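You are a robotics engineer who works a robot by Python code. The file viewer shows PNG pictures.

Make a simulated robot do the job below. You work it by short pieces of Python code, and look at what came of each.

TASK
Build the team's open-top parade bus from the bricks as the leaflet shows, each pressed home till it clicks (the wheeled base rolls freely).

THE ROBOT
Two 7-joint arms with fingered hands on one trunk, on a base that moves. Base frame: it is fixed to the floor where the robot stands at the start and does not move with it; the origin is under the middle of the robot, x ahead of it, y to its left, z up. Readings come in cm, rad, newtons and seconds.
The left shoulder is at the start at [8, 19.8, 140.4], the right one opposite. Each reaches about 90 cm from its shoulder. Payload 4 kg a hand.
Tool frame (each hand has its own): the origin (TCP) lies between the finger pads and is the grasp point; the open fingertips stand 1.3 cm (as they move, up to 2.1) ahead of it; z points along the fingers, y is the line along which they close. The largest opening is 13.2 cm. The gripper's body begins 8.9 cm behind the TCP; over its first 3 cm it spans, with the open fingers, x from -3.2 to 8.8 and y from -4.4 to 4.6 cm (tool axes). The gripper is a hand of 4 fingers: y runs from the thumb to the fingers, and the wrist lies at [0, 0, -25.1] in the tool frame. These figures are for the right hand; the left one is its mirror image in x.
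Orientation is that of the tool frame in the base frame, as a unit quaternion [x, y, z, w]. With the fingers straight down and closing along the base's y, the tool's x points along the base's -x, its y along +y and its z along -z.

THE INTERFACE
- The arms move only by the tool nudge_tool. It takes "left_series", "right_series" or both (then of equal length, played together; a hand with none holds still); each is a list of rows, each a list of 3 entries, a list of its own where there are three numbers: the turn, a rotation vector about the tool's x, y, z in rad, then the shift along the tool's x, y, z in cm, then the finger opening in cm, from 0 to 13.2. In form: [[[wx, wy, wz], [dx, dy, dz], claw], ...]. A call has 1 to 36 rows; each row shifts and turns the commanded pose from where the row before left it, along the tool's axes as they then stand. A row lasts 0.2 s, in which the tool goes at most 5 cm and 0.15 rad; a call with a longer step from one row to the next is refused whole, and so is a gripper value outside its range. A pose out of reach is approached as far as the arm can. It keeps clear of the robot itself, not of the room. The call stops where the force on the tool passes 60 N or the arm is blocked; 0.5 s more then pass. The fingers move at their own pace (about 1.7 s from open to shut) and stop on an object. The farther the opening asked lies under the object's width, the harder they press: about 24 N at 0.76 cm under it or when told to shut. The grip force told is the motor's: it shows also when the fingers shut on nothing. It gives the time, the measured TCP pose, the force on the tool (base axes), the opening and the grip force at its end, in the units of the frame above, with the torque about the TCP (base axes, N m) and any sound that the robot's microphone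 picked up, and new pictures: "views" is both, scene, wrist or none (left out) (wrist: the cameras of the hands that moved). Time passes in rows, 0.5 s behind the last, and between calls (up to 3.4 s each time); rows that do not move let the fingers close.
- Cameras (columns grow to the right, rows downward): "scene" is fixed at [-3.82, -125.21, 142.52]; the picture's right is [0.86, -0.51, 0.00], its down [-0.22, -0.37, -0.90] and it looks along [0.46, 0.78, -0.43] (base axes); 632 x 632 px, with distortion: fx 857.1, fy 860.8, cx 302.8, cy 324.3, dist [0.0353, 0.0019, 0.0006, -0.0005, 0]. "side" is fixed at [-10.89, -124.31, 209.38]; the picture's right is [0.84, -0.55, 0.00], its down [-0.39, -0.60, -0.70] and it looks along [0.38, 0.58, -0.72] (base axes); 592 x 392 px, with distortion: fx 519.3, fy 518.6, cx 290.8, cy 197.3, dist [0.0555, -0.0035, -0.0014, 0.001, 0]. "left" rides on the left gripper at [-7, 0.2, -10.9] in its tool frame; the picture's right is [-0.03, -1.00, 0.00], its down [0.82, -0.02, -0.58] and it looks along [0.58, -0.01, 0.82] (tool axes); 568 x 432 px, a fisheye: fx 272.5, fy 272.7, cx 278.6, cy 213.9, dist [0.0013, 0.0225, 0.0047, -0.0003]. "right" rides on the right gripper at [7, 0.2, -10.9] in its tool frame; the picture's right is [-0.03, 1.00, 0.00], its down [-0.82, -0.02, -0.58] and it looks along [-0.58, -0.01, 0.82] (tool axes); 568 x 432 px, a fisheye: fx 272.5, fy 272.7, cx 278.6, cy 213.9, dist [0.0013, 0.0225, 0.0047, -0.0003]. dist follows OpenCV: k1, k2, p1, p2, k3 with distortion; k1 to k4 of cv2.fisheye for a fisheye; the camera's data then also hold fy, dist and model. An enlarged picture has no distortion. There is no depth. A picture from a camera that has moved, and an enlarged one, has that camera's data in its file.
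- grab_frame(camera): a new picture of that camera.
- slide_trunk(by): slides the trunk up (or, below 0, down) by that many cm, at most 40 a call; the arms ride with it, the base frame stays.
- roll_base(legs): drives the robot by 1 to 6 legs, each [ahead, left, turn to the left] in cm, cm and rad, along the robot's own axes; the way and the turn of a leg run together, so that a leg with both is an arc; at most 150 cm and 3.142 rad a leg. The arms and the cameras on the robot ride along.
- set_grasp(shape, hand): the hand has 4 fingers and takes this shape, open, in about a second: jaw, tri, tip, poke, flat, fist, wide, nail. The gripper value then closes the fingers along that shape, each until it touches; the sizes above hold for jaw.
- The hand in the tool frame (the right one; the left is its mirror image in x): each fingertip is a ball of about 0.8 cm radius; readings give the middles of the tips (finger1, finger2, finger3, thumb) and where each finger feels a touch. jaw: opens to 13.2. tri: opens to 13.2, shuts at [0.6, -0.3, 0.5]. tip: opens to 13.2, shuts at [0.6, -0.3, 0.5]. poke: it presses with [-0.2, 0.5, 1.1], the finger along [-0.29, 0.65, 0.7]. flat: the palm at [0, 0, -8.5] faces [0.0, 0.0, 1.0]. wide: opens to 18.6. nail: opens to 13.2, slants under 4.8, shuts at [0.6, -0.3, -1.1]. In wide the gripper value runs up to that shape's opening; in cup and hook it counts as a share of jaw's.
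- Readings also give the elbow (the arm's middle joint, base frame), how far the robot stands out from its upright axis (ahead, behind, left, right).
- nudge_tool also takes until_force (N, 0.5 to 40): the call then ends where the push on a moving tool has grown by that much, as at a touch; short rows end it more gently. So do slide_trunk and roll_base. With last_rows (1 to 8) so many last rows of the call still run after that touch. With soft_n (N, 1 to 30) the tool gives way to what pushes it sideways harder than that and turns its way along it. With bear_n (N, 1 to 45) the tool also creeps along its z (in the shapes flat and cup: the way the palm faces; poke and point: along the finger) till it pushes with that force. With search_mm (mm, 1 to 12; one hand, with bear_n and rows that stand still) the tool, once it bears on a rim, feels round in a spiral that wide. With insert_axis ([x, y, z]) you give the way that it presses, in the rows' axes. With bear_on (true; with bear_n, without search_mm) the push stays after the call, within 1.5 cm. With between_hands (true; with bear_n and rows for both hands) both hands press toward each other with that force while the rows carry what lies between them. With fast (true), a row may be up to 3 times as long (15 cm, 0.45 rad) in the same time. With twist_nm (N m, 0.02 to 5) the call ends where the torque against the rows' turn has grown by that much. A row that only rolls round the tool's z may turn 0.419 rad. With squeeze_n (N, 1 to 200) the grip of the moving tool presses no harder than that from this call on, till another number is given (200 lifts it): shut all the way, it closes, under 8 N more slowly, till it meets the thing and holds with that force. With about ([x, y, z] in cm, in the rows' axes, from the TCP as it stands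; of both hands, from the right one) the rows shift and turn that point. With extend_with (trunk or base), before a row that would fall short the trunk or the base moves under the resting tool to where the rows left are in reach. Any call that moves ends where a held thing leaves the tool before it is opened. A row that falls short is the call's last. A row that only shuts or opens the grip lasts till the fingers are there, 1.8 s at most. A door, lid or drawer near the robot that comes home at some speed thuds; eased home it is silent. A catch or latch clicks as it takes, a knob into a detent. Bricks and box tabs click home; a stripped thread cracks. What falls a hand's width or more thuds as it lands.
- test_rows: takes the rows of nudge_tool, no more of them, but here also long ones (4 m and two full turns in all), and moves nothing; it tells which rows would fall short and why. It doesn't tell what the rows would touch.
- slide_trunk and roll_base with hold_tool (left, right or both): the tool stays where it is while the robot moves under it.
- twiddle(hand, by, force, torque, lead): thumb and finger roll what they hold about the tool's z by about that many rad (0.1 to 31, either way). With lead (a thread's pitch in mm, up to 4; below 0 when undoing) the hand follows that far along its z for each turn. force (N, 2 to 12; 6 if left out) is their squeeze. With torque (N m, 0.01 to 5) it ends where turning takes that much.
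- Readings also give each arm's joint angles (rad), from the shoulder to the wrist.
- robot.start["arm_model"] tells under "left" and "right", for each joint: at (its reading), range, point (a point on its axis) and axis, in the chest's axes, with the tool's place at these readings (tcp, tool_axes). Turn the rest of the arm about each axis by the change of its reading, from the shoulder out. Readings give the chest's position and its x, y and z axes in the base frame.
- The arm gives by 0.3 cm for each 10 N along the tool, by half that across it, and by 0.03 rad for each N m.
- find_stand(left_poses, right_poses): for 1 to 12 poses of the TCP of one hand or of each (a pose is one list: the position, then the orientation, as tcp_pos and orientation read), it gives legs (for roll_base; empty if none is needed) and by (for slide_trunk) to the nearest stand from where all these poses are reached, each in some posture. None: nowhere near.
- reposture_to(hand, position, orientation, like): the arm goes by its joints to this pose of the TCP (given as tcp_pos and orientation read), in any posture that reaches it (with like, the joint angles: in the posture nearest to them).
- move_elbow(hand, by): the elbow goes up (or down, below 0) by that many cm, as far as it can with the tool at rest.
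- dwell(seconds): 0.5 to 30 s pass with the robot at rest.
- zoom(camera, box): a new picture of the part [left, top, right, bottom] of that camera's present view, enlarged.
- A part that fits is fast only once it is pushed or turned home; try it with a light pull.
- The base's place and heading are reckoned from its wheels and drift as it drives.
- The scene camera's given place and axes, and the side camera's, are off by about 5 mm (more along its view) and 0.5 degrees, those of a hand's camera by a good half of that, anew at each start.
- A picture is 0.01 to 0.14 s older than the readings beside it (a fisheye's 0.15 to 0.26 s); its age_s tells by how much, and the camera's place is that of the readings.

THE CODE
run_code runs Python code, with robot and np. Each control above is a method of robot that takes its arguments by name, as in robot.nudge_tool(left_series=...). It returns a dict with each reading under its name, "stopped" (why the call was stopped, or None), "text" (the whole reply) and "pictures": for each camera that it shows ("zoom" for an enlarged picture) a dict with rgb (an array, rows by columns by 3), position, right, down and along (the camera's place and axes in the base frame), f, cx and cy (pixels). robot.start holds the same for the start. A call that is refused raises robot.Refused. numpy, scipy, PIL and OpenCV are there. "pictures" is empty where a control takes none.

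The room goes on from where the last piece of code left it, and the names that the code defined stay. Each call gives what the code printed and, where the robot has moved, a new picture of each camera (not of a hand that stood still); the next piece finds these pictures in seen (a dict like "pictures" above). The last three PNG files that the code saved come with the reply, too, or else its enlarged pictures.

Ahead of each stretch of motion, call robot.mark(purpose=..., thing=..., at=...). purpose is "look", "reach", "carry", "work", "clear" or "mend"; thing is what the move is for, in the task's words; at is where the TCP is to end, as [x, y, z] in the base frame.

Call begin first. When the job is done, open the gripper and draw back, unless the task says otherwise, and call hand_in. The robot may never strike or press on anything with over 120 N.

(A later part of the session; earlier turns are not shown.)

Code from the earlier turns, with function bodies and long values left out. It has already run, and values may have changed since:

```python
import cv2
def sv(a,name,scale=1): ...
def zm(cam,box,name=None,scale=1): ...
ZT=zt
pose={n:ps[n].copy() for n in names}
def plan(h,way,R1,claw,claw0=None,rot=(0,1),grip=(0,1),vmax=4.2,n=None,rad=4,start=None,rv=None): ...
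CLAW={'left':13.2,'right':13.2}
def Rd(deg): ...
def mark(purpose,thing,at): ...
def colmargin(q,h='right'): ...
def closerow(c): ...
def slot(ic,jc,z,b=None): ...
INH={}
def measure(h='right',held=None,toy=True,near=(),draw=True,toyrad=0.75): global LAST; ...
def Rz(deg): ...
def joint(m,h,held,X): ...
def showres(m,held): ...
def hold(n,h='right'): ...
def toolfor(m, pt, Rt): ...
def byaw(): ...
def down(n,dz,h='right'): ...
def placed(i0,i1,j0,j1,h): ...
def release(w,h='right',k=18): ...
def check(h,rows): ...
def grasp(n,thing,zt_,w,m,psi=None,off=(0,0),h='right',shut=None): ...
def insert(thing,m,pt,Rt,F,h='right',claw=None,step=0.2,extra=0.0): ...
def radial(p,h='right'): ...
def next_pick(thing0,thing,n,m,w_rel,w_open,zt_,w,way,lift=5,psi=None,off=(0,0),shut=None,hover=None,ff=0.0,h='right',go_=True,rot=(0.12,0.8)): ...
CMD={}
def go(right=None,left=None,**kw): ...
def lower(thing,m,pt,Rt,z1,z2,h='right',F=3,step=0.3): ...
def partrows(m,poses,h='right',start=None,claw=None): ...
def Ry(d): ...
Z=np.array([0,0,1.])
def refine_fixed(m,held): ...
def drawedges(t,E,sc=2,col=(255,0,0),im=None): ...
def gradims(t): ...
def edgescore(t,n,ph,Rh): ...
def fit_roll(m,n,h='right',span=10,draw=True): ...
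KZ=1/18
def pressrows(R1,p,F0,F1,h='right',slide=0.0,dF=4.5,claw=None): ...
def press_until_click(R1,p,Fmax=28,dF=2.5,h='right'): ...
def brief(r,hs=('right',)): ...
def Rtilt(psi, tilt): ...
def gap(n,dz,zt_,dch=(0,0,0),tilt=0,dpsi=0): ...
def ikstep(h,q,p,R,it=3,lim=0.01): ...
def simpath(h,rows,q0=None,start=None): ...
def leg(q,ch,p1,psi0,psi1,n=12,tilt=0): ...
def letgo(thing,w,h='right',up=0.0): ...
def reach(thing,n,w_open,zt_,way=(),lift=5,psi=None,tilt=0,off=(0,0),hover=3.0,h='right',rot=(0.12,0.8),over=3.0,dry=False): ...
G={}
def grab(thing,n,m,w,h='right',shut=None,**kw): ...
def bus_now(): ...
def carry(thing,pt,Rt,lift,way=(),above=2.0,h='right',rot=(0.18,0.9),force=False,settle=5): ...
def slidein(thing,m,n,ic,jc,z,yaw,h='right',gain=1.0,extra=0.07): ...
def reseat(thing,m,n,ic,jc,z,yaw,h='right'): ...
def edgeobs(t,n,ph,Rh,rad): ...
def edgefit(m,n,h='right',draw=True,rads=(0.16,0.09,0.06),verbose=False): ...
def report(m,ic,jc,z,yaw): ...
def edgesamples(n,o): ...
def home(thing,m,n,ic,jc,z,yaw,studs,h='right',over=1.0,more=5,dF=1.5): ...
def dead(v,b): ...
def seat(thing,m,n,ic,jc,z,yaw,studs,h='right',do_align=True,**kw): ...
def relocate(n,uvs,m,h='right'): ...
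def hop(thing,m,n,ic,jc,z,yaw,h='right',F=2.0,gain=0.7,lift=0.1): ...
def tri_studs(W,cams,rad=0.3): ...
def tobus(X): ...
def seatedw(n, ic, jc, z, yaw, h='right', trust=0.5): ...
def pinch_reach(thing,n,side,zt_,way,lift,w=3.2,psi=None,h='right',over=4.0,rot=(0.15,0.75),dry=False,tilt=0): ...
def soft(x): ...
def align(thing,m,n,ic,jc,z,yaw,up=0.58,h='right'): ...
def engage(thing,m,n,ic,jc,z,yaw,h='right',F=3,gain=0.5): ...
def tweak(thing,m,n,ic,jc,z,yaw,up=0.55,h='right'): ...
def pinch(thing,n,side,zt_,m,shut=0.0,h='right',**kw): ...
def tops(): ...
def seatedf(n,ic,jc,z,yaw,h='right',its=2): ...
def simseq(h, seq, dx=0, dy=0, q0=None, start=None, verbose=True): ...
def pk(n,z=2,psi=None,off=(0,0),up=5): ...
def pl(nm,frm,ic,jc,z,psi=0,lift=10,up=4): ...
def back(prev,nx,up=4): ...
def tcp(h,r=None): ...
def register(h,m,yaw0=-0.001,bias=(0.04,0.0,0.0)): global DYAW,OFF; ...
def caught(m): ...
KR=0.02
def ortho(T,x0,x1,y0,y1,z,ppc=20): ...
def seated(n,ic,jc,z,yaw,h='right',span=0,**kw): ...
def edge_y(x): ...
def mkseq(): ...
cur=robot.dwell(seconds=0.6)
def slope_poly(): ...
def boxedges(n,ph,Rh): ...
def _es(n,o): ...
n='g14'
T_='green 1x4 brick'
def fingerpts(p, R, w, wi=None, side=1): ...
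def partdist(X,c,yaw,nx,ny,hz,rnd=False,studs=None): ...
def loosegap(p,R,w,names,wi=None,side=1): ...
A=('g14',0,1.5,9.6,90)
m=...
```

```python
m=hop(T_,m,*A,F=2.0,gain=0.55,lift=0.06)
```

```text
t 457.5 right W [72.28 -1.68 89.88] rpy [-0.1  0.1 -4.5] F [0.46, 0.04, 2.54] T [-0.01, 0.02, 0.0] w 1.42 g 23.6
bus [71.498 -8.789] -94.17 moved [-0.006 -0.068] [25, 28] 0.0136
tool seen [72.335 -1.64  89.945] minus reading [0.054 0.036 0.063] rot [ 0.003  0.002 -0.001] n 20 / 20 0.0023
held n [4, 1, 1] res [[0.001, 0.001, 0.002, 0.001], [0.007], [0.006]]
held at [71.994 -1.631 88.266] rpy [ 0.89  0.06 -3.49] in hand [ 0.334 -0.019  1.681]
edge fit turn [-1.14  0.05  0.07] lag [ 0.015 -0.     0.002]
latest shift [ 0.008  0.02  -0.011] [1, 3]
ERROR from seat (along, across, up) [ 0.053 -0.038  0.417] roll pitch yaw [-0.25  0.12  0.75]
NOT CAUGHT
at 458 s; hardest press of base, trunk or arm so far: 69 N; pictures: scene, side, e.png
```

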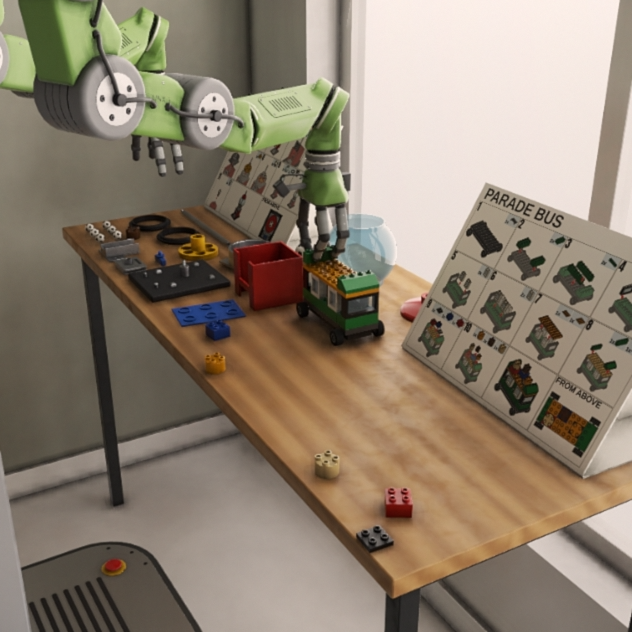

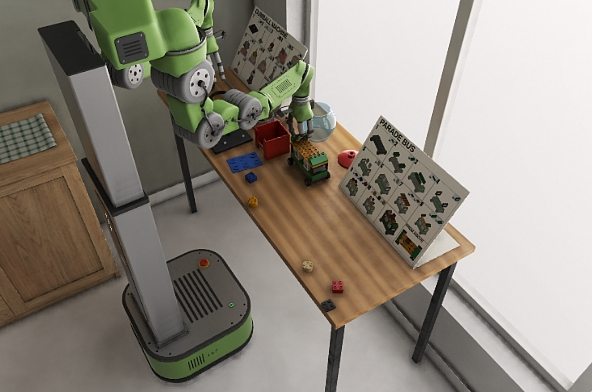

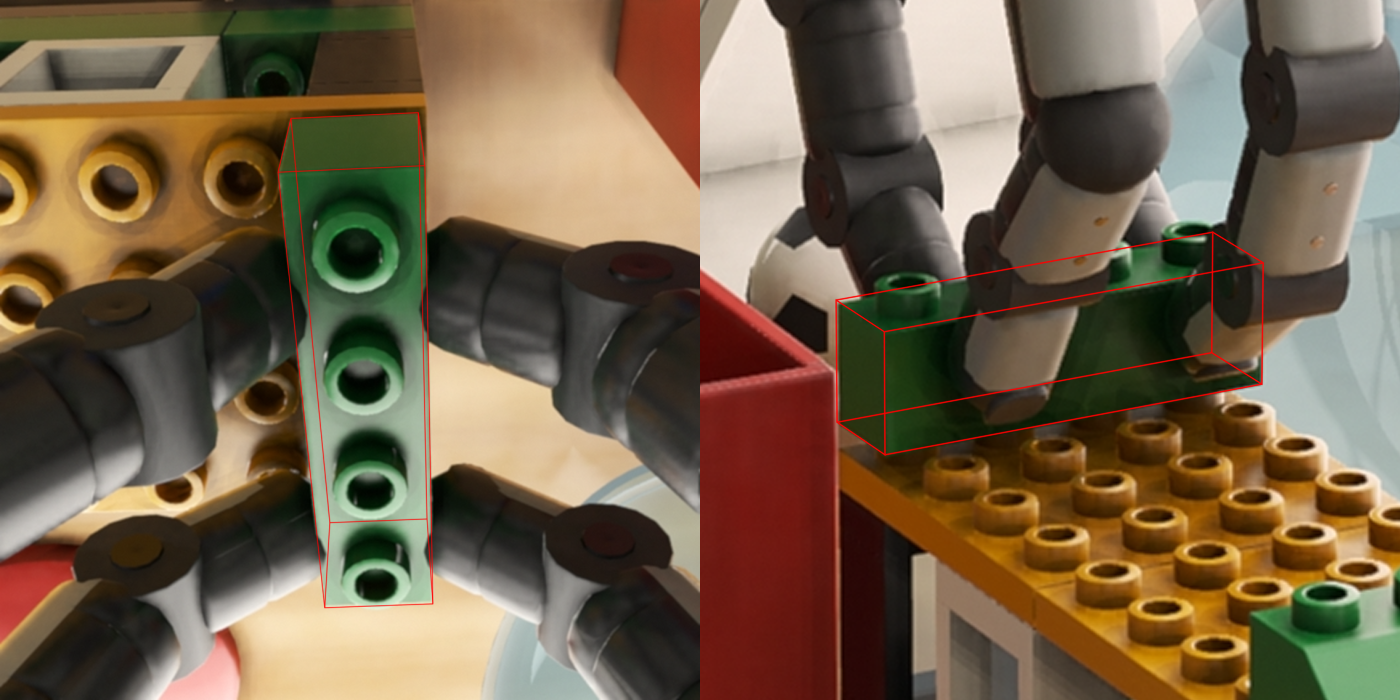

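```python
def fix_air(thing,m,n,ic,jc,z,yaw,h='right',gain=0.8,lift=0.1,gy=1.0,rp=(0,0)):
    Rb=Rz(byaw()); e=Rb@np.r_[m['err'][:2],0]; R=m['R']; c=CLAW[h]; F0=max(cur[h+'_mean force'][2],0); rows=[]
    if m['err'][2]<0.47:
        rows=[[[0,0,0],(R.T@((lift+KZ*F0)*Z+0.01*F0*radial(m['p'],h))).tolist(),c]]
    rv=np.radians(-gy*m['rpy'][2])*Z+Rz(byaw()+yaw)@np.radians([-rp[0]*m['rpy'][0],-rp[1]*m['rpy'][1],0]); d=-gain*e+np.cross(rv,m['p']-m['ph']); p0=m['ph'].copy()
    rows+=[[(R.T@rv/2).tolist(),(R.T@d/2).tolist(),c]]*2+hold(4,h)
    mark('carry',thing,m['p']+d); go(**{h:rows}); m=seated(n,ic,jc,z,yaw,h); print('asked',d,'got',m['ph']-p0); return m
def engage2(thing,m,n,ic,jc,z,yaw,h='right',F=2,gain=0.6,kr=0.008):
    e=m['err']; lat=Rz(byaw())@np.r_[-gain*e[:2]*(np.abs(e[:2])>0.03),0]; dz=max(e[2]-0.33,0); c=CLAW[h]
    rows=[[[0,0,0],(m['R'].T@(lat-dz/2*Z)).tolist(),c],[[0,0,0],(m['R'].T@(-dz/2*Z)).tolist(),c],[[0,0,0],(m['R'].T@(-KZ*F*Z-kr*F*radial(m['p'],h))).tolist(),c]]+hold(3,h)
    mark('work',thing,m['p']-e[2]*Z); go(**{h:rows}); return caught(seated(n,ic,jc,z,yaw,h))
print(KZ,KR)
m=fix_air(T_,m,*A)
```

```text
0.05555555555555555 0.02
t 459.0 right W [72.29 -1.58 90.13] rpy [-0.2  0.3 -4.9] F [0.16, 0.2, 0.06] T [-0.02, 0.01, -0.01] w 1.42 g 24.3
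bus [71.5   -8.754] -94.17 moved [0.002 0.035] [25, 27] 0.0146
tool seen [72.344 -1.666 90.081] minus reading [ 0.053 -0.089 -0.052] rot [ 0.003  0.001 -0.002] n 20 / 20 0.0018
held n [4, 1, 1] res [[0.0, 0.0, 0.002, 0.001], [0.009], [0.014]]
held at [71.987 -1.695 88.403] rpy [-0.36  0.25 -3.98] in hand [ 0.342 -0.058  1.68 ]
edge fit turn [-0.11  0.05  0.08] lag [0.017 0.    0.003]
latest shift [ 0.009  0.007 -0.013] [1, 2]
ERROR from seat (along, across, up) [ 0.123 -0.035  0.55 ] roll pitch yaw [-0.47  0.3   0.27]
asked [0.034 0.035 0.   ] got [-0.    -0.036  0.133]
at 459 s; hardest press of base, trunk or arm so far: 69 N; pictures: scene, side, e.png
```

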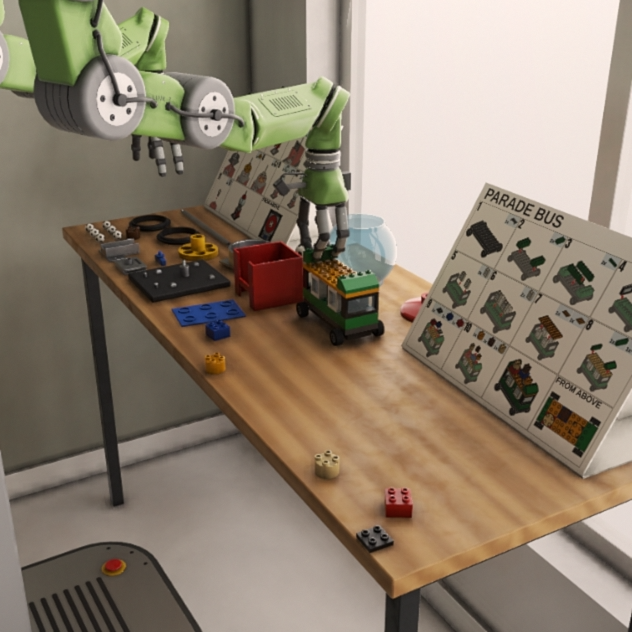

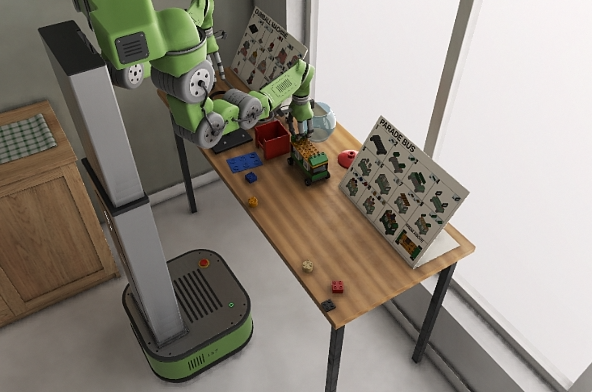

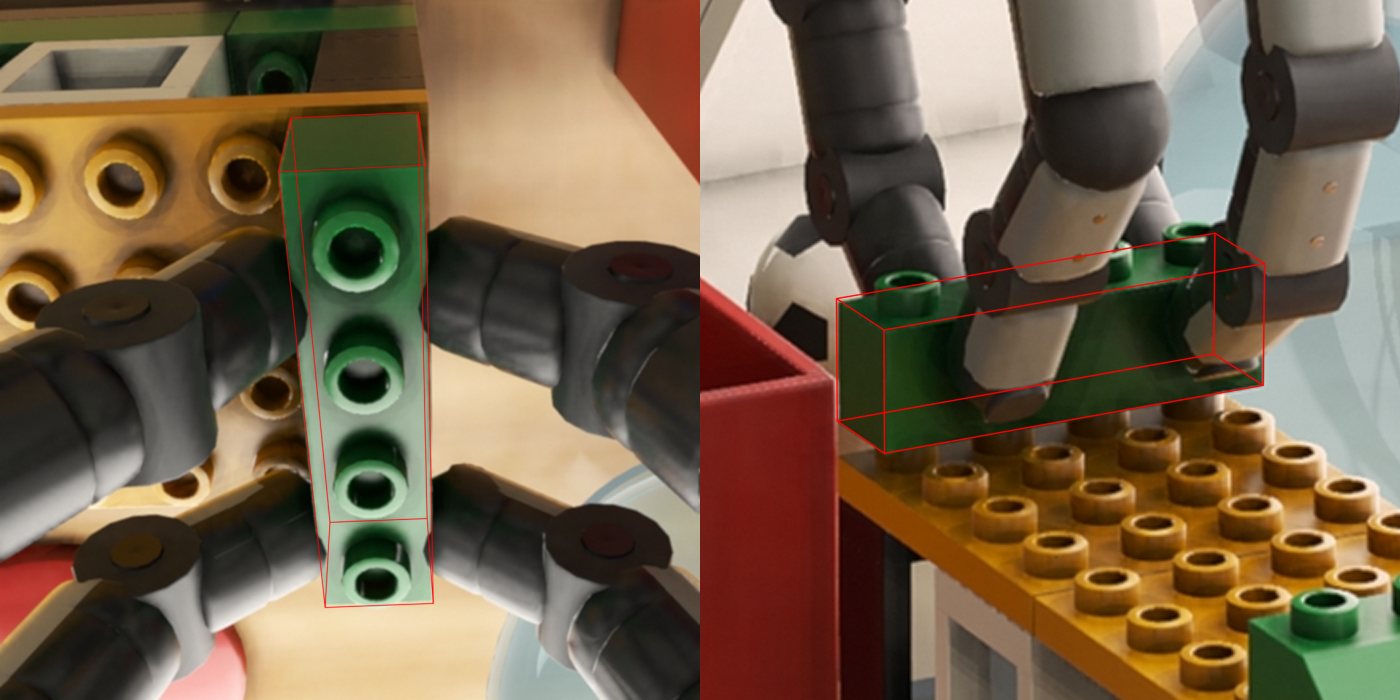

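```python
m=fix_air(T_,m,*A,gain=0.8,gy=0)
if np.abs(m['err'][:2]).max()>0.06: m=fix_air(T_,m,*A,gain=0.7,gy=0)
if np.abs(m['err'][:2]).max()<=0.06: m=engage2(T_,m,*A)
```

```text
t 460.3 right W [72.38 -1.37 90.15] rpy [-0.2  0.3 -4.9] F [0.4, -0.12, 0.39] T [0.0, 0.01, 0.03] w 1.42 g 23.4
bus [71.499 -8.755] -94.16 moved [-0.001 -0.001] [25, 28] 0.014
tool seen [72.347 -1.523 90.126] minus reading [-0.033 -0.157 -0.027] rot [ 0.004  0.001 -0.002] n 19 / 19 0.0023
held n [4, 1, 2] res [[0.001, 0.001, 0.003, 0.003], [0.011], [0.006, 0.012]]
held at [72.006 -1.556 88.435] rpy [-0.43  0.08 -3.93] in hand [ 0.325 -0.061  1.693]
edge fit turn [-0.12  0.03  0.12] lag [ 0.009 -0.001 -0.012]
latest shift [ 0.01   0.007 -0.006] [1, 2]
ERROR from seat (along, across, up) [-0.013 -0.018  0.577] roll pitch yaw [-0.55  0.11  0.36]
asked [0.035 0.096 0.   ] got [0.024 0.133 0.027]
t 461.7 right W [72.21 -1.48 89.98] rpy [-0.1  0.3 -4.9] F [0.21, -0.29, 2.77] T [0.02, -0.03, 0.04] w 1.41 g 24.1
bus [71.503 -8.743] -94.17 moved [0.004 0.012] [25, 28] 0.0133
tool seen [72.387 -1.511 89.865] minus reading [ 0.177 -0.034 -0.117] rot [ 0.001 -0.    -0.003] n 21 / 21 0.0024
held n [4, 1, 2] res [[0.002, 0.001, 0.001, 0.003], [0.01], [0.008, 0.018]]
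held at [72.04  -1.547 88.193] rpy [-0.58  0.09 -4.14] in hand [ 0.332 -0.065  1.674]
edge fit turn [-0.24  0.    0.14] lag [ 0.011 -0.     0.011]
latest shift [ 0.006  0.007 -0.009] [1, 2]
ERROR from seat (along, across, up) [-0.011  0.008  0.335] roll pitch yaw [-0.82  0.1   0.17]
CAUGHT
at 462 s; hardest press of base, trunk or arm so far: 69 N; pictures: scene, side, e.png
```

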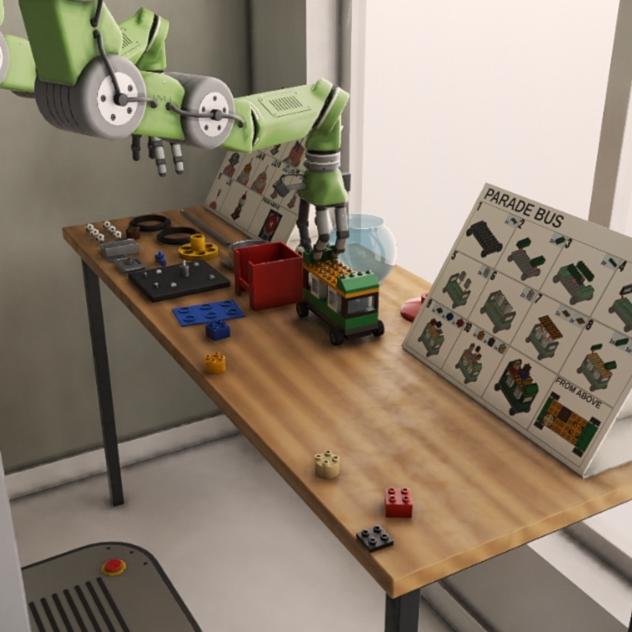

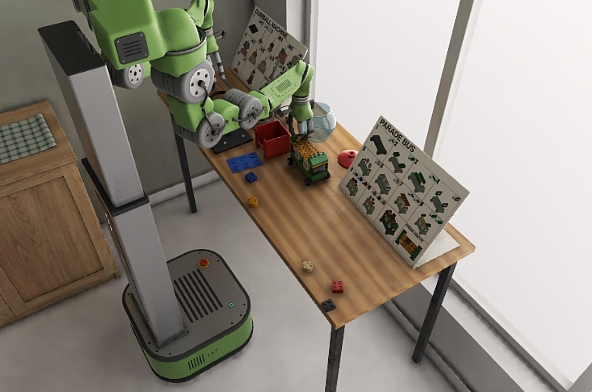

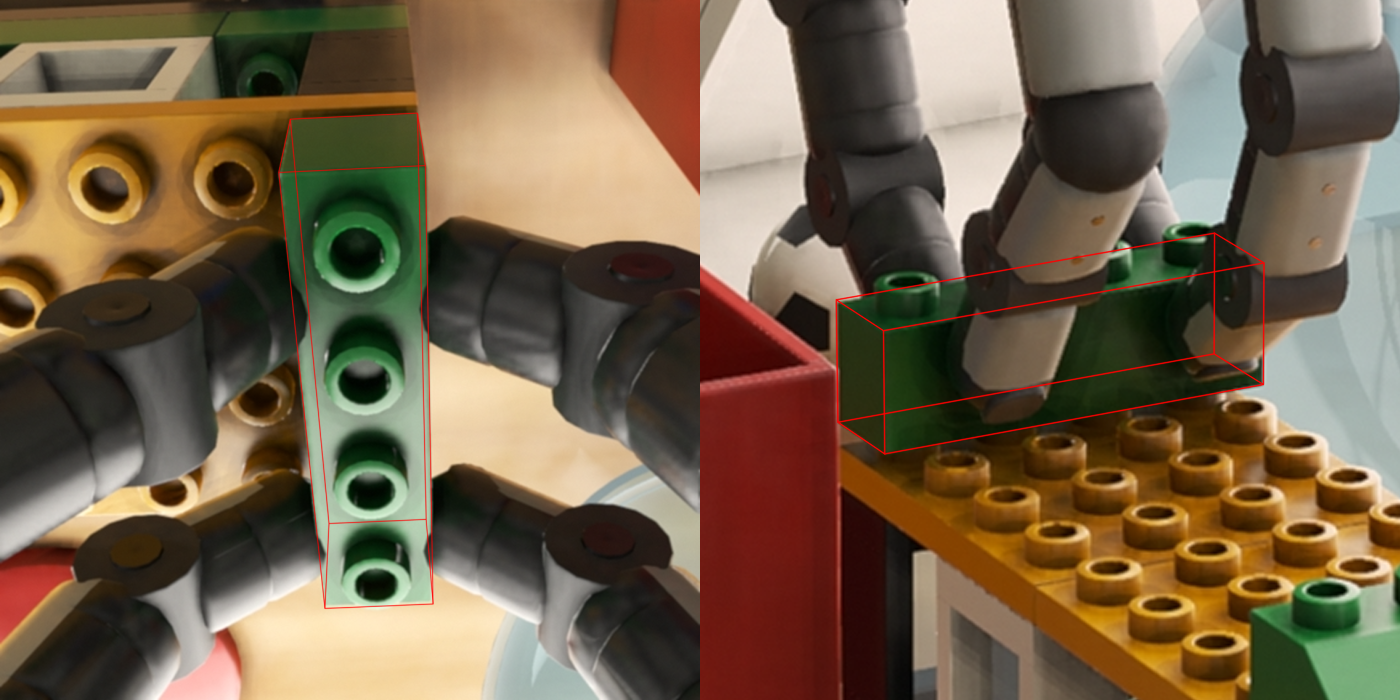

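```python
KR=0.017
m=home(T_,m,*A,4,over=1,more=3.5,dF=1.3); print(cur.get('right_touch'))
```

```text
t 463.6 right W [72.47 -1.3  89.53] rpy [ 0.1  0.  -4.8] F [-1.49, 0.13, 12.88] T [0.0, 0.07, -0.04] w 1.42 g 23.8
  > heard: click
bus [71.504 -8.591] -94.32 moved [0.001 0.152] [25, 27] 0.0171
tool seen [72.426 -1.373 89.495] minus reading [-0.043 -0.078 -0.038] rot [ 0.001  0.001 -0.005] n 21 / 21 0.0031
held n [4, 1, 2] res [[0.001, 0.001, 0.003, 0.002], [0.014], [0.014, 0.015]]
held at [72.065 -1.42  87.859] rpy [-0.61 -0.14 -4.41] in hand [ 0.353 -0.083  1.637]
edge fit turn [0.2  0.25 0.02] lag [-0.     0.003 -0.044]
latest shift [ 0.     0.01  -0.022] [2, 2]
ERROR from seat (along, across, up) [-0.008  0.001 -0.011] roll pitch yaw [-0.41  0.12 -0.07]
CLICK
[[1.84, 0.74, 0.4], [-1.81, 0.79, 0.39], [-1.85, -0.75, 0.31], [1.93, -0.79, 0.34]]
at 464 s; hardest press of base, trunk or arm so far: 69 N; pictures: scene, right, side, e.png
```

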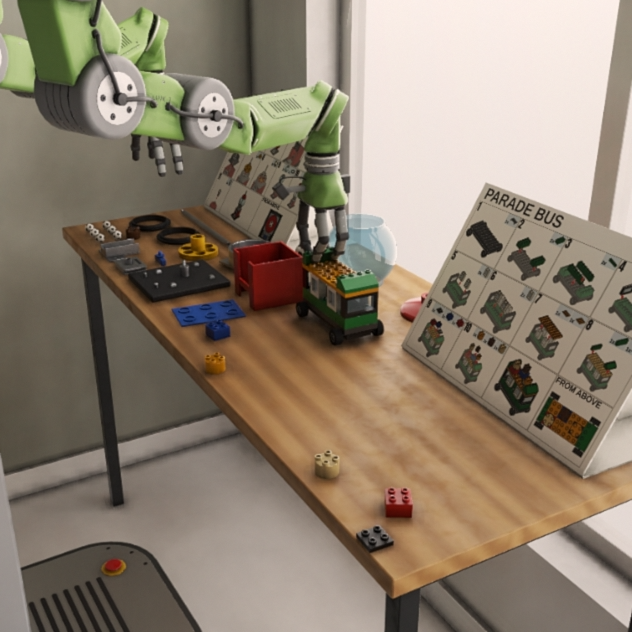

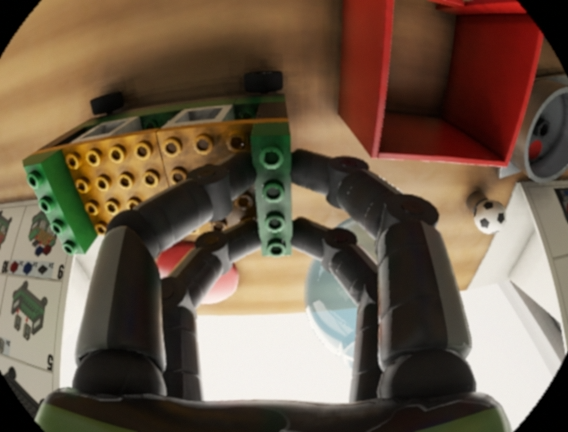

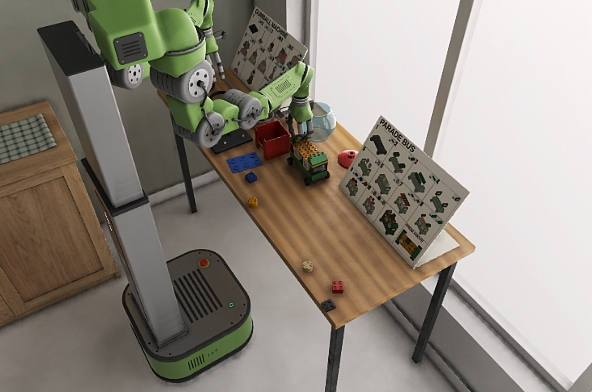

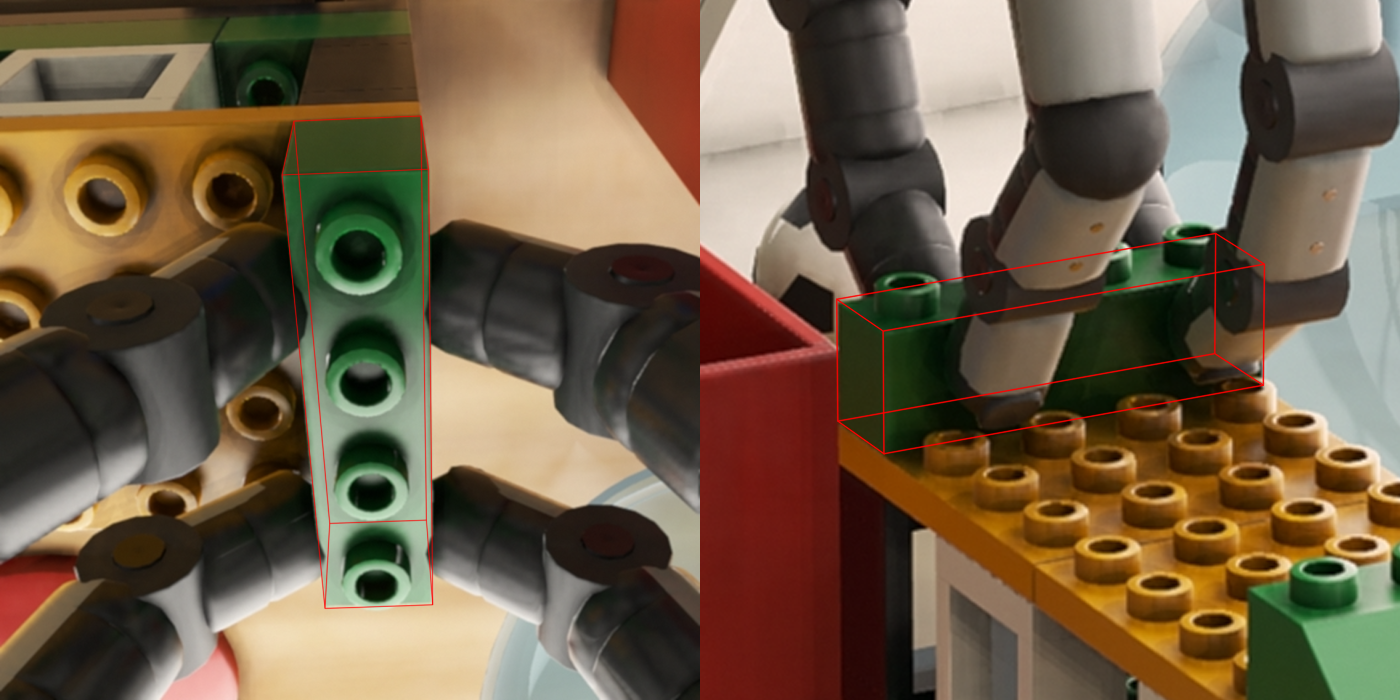

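```python
letgo(T_,2.4); placed(0,0,0,3,1.92); INH.pop('right',None)
p,R=tcp('right'); w1=np.array([64.0,-24.0,ZT+16.5])
rows=plan('right',[p+[0,0,5.0],w1],Rd(-4),13.2,grip=(0.3,1.0),rad=3)
if check('right',rows):
    mark('reach','black 2x2 plate',w1); go(right=rows)
    cur=robot.set_grasp(shape='nail',hand='right'); CLAW['right']=13.2; CMD.clear(); brief(cur); print(cur['right_fingertips'],cur['right_joint angles'],colmargin(cur['right_joint angles']))
```

```text
t 465.2 right W [72.47 -1.26 89.52] rpy [-0.1 -0.  -4.8] F [0.2, 0.5, 0.4] T [0.02, -0.01, -0.01] w 2.25 g 0.1
10 rows; column gap 3.0 joint margin 0.26 3 every row is in reach
t 468.4 right W [ 63.97 -23.95  95.03] rpy [-0.1  0.1 -4.3] F [0.4, -0.6, 0.2] T [0.02, 0.02, 0.0] w 13.2 g 0.1
t 469.3 right W [ 63.95 -23.95  94.99] rpy [-0.1  0.1 -4.3] F [0.1, -0.4, 0.4] T [-0.01, 0.01, 0.03] w 13.2 g 0.0
[[1.81, 7.39, 0.53], [-1.86, 7.4, 0.38], [-1.79, -7.37, 0.55], [1.83, -7.42, 0.61]] [0.126, -0.482, 1.386, 0.862, 0.777, -2.204, -0.845] 3.0048310589397556
at 469 s; hardest press of base, trunk or arm so far: 69 N; pictures: scene, right, side
```

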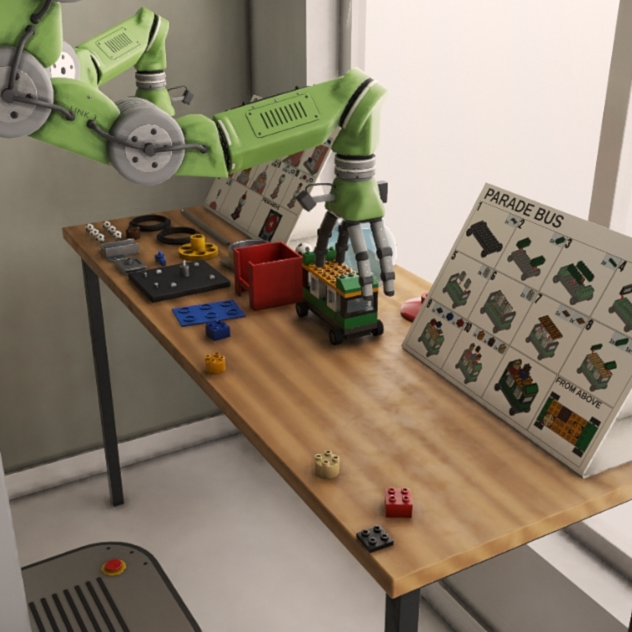

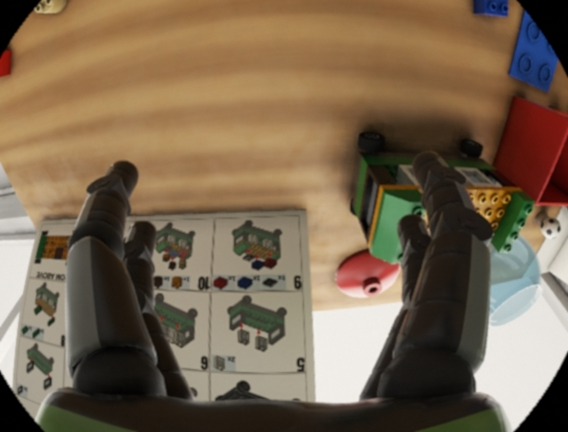

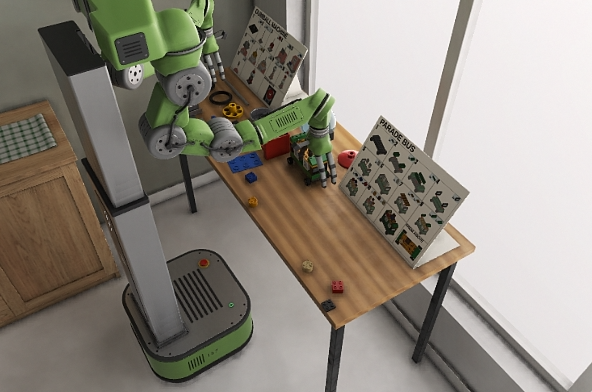

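```python
n='blk'; T_='black 2x2 plate'; psi=np.degrees(pose[n][2])+90; Rg=Rd(psi)
g=np.r_[pose[n][:2],ZT+1.3]+Rg@np.array([1.8,0,0]); G['right']=(g,Rg); print(g)
rows=plan('right',[np.array([61,-42,ZT+13]),g+[3,1,8],g+[0,0,3],g],Rg,4.2,grip=(0.0,0.55),rad=4)+[[[0,0,0],[0,0,0],4.2]]*5
if check('right',rows):
    mark('reach',T_,g); go(right=rows); print(cur['right_fingertips'],cur['right_joint angles'])
    m=measure('right',None,False,['red','tan','blk']); print(m['R'].T@(np.r_[pose[n][:2],ZT]-m['p']))
    sv(zm('scene',(320,470,430,580))['rgb'],'a.png')
```

```text
[ 41.605 -60.062  79.56 ]
20 rows; column gap 3.1 joint margin 0.28 3 every row is in reach
t 473.6 right W [ 41.51 -60.19  79.19] rpy [ 0.   0.  -3.9] F [-0.08, 0.07, 0.14] T [0.02, 0.02, 0.0] w 4.13 g 0.1
[[1.77, 2.89, -1.02], [-1.84, 2.9, -1.14], [-1.83, -2.91, -1.12], [1.88, -2.96, -1.12]] [1.204, 0.047, 0.665, 0.689, 0.513, -1.682, -2.203]
tool seen [ 41.673 -60.276  79.24 ] minus reading [ 0.16  -0.082  0.048] rot [ 0.004 -0.001 -0.001] n 11 / 11 0.0021
[-1.716  0.209  0.983]
at 474 s; hardest press of base, trunk or arm so far: 69 N; pictures: scene, right, side, m.png, a.png
```

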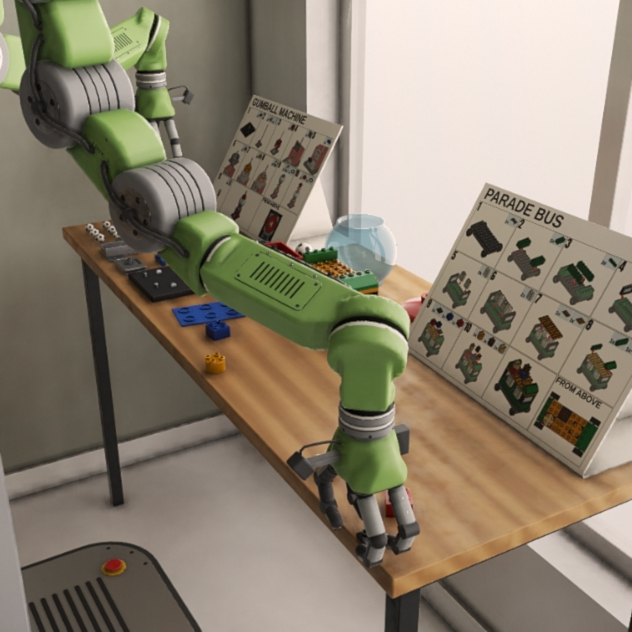

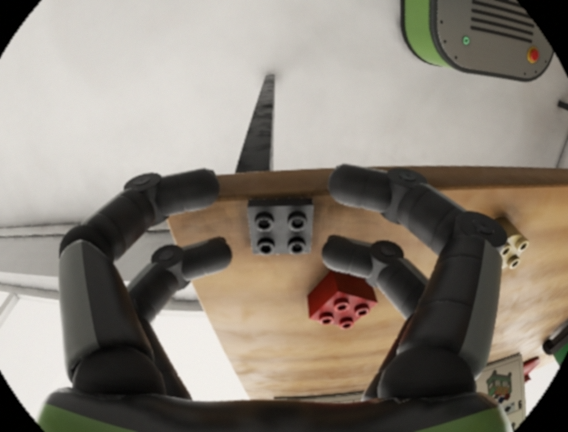

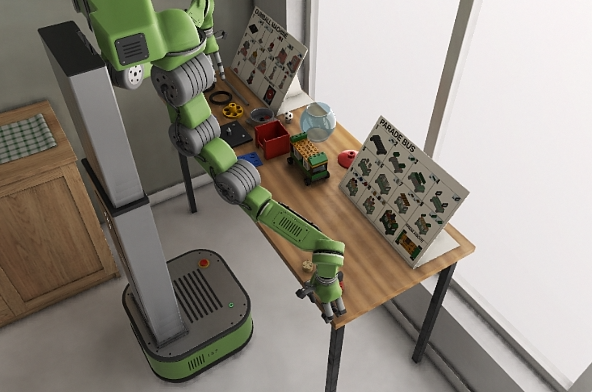

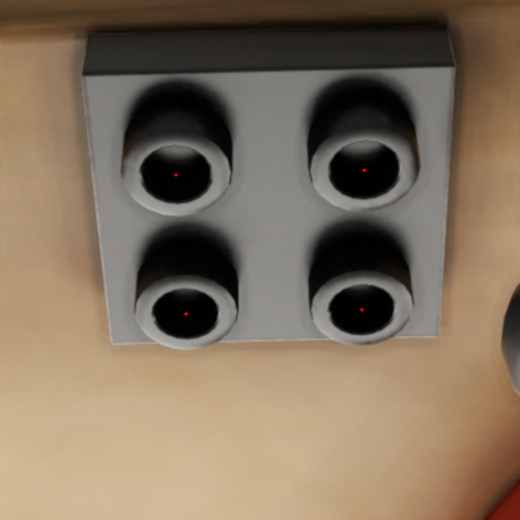

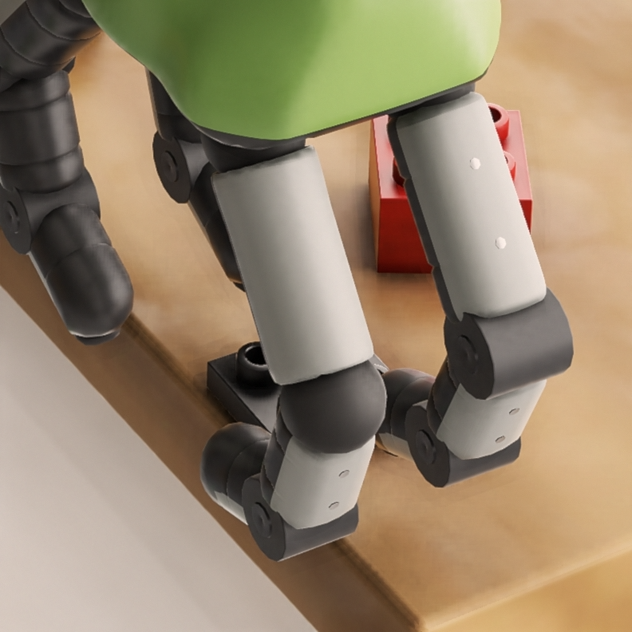

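```python
a=zm('right',(140,140,420,300))['rgb']; b=zm('scene',(320,505,365,550))['rgb']; c=zm('side',(310,290,360,330))['rgb']
sv(a,'a.png',2); sv(np.hstack([cv2.resize(b,(700,700)),cv2.resize(c,(700*c.shape[1]//c.shape[0],700))]),'b.png')
```

```text
at 474 s; hardest press of base, trunk or arm so far: 69 N; pictures: a.png, b.png
```

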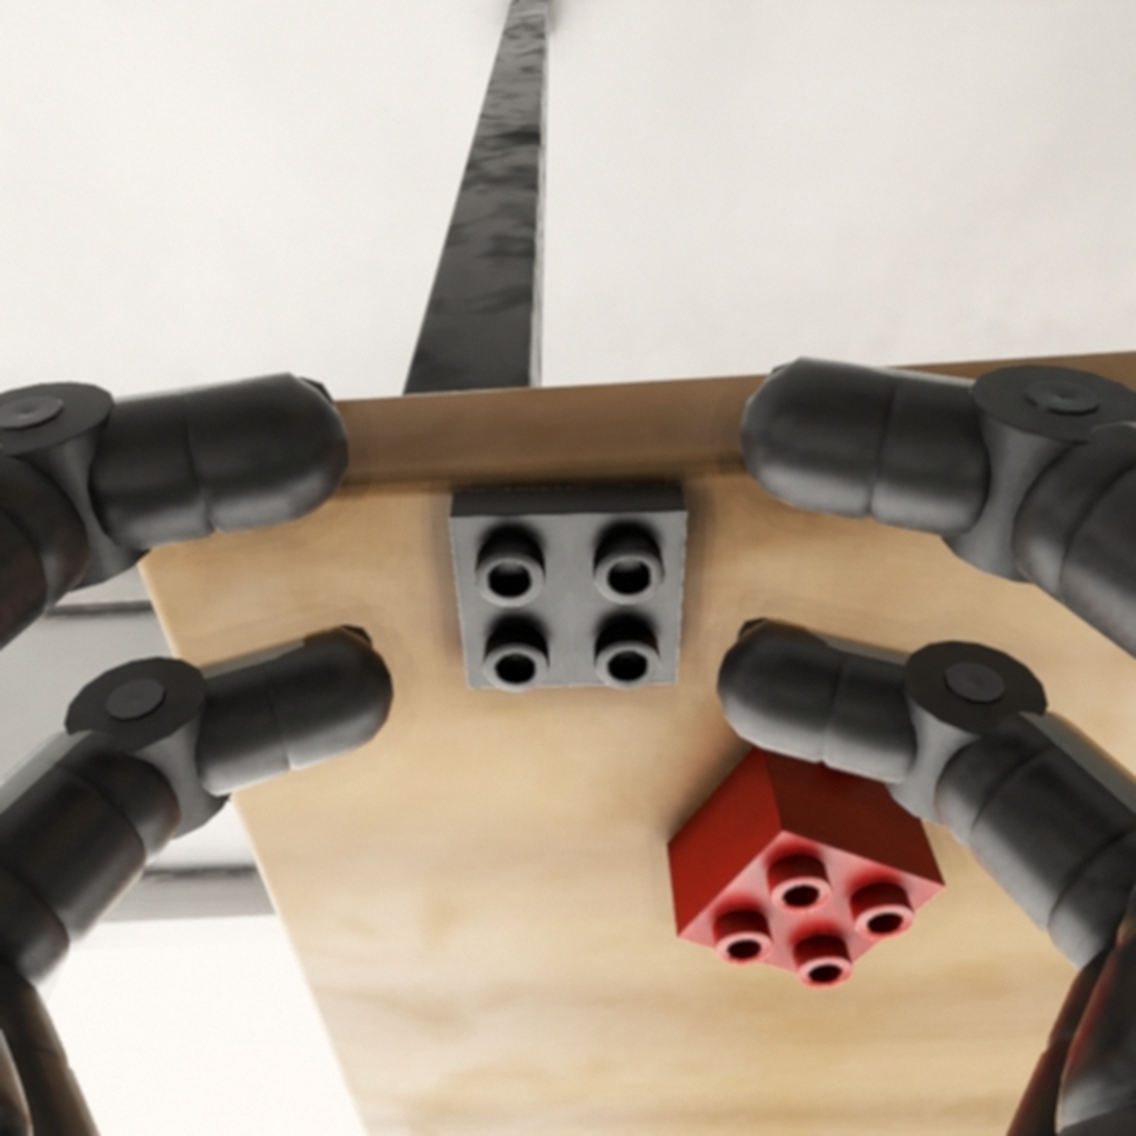

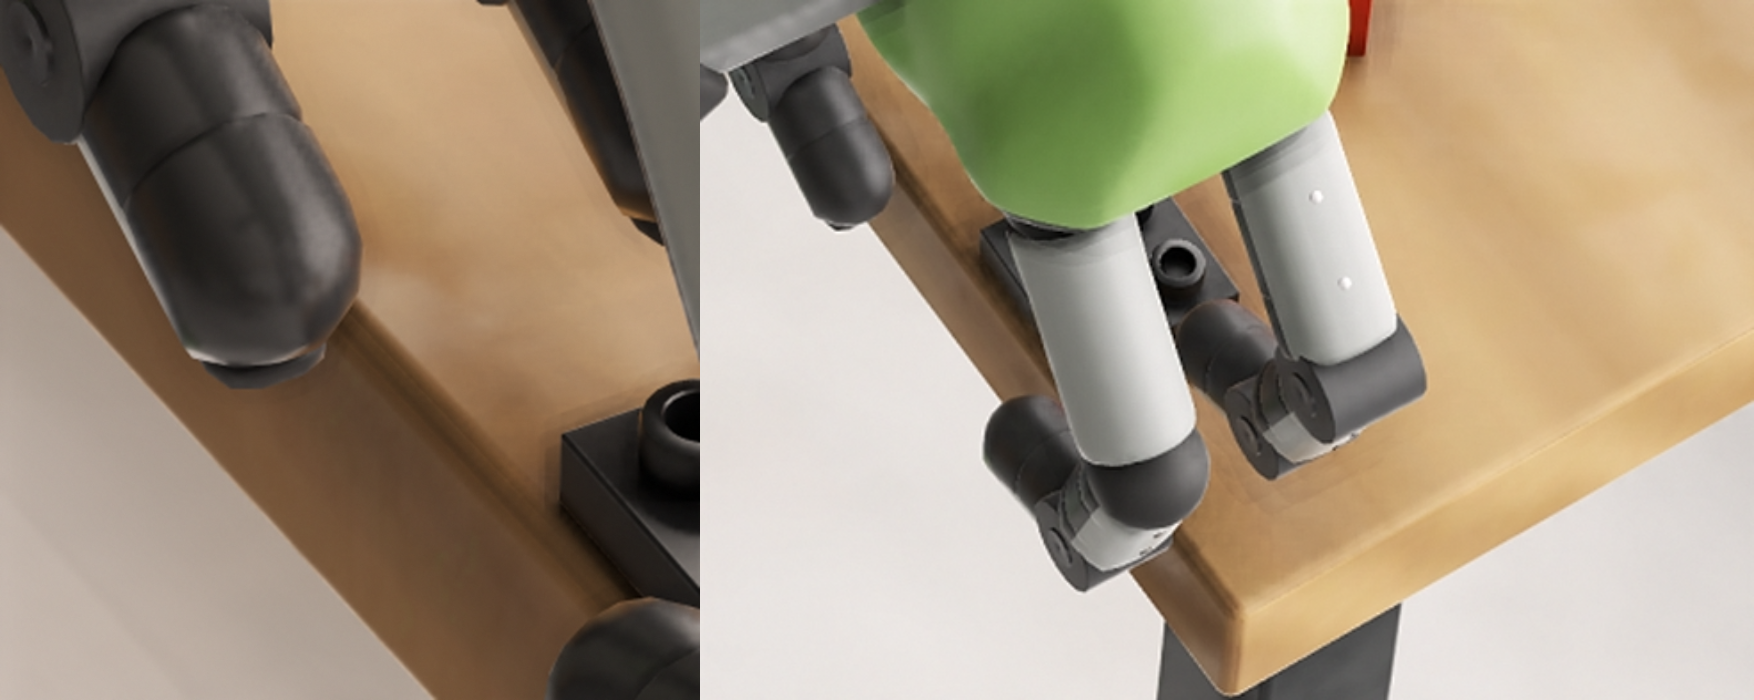

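```python
mark('reach',T_,np.r_[g[:2],ZT-0.25])
rows=[[[0,0,0],[0.08,0.17,0.35],4.2],[[0,0,0],[0,0,0.4],4.2],[[0,0,0],[0,0,0.25],4.2]]+[[[0,0,0],[0,0,0.1],4.2]]*6
go(right=rows,until_force=2.5); print(cur['right_fingertips'],cur.get('right_touch'))
m=measure('right',None,False,['red','tan','blk']); print(m['R'].T@(np.r_[pose[n][:2],ZT]-m['p']))
```

```text
t 476.0 right W [ 41.43 -59.94  77.98] rpy [ 0.   0.  -3.9] F [0.3, 1.0, -0.1] T [-0.03, 0.0, 0.0] w 4.24 g 0.1
  > stopped in row 9 (right hand): the force on the tool changed by as much as was asked; the commanded pose now lies on the row's line, as far along as the tool got
[[1.77, 2.89, -1.02], [-1.84, 2.9, -1.14], [-1.83, -2.91, -1.12], [1.88, -2.96, -1.12]] [None, None, [-1.85, -2.45, -0.3], None]
tool seen [ 41.576 -60.173  77.864] minus reading [ 0.144 -0.228 -0.118] rot [ 0.004 -0.002 -0.002] n 12 / 12 0.0017
[-1.821  0.119 -0.392]
at 476 s; hardest press of base, trunk or arm so far: 69 N; pictures: scene, right, side, m.png
```

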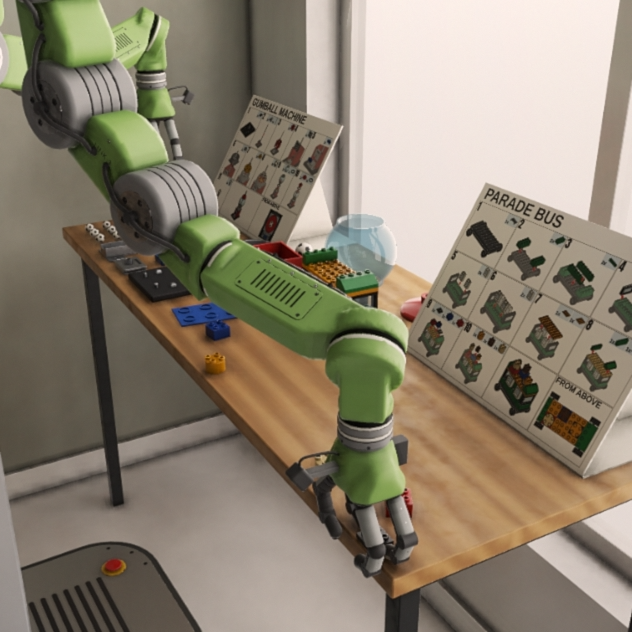

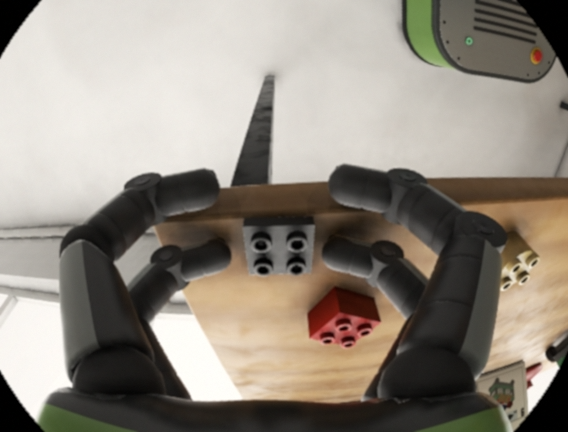

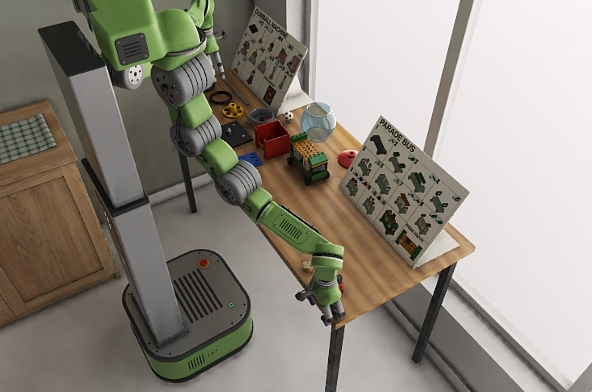

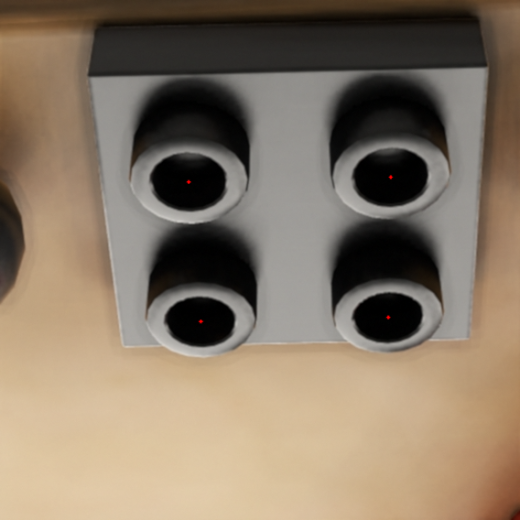

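```python
mark('reach',T_,m['p'])
go(right=closerow(0.0)*8,squeeze_n=5,bear_n=3); print(cur['right_fingertips'],cur.get('right_touch'))
p1,R1=m['p'],m['R']; INH['right']=(R1.T@(np.r_[pose[n][:2],ZT]-p1),R1.T@Rz(np.degrees(pose[n][2])))
sv(zm('right',(170,150,390,310))['rgb'],'a.png',2)
```

```text
t 482.6 right W [ 41.41 -59.92  77.98] rpy [ 0.   0.  -3.9] F [0.06, 0.17, 1.36] T [0.0, 0.01, -0.01] w 1.11 g 5.3
[[1.78, 0.41, -1.09], [-1.81, 2.13, -1.22], [-1.84, -2.04, -1.2], [1.73, -0.8, -1.09]] [None, [-1.85, 1.57, -0.87], [-1.8, -1.61, -0.83], None]
at 483 s; hardest press of base, trunk or arm so far: 69 N; pictures: scene, right, side, a.png
```

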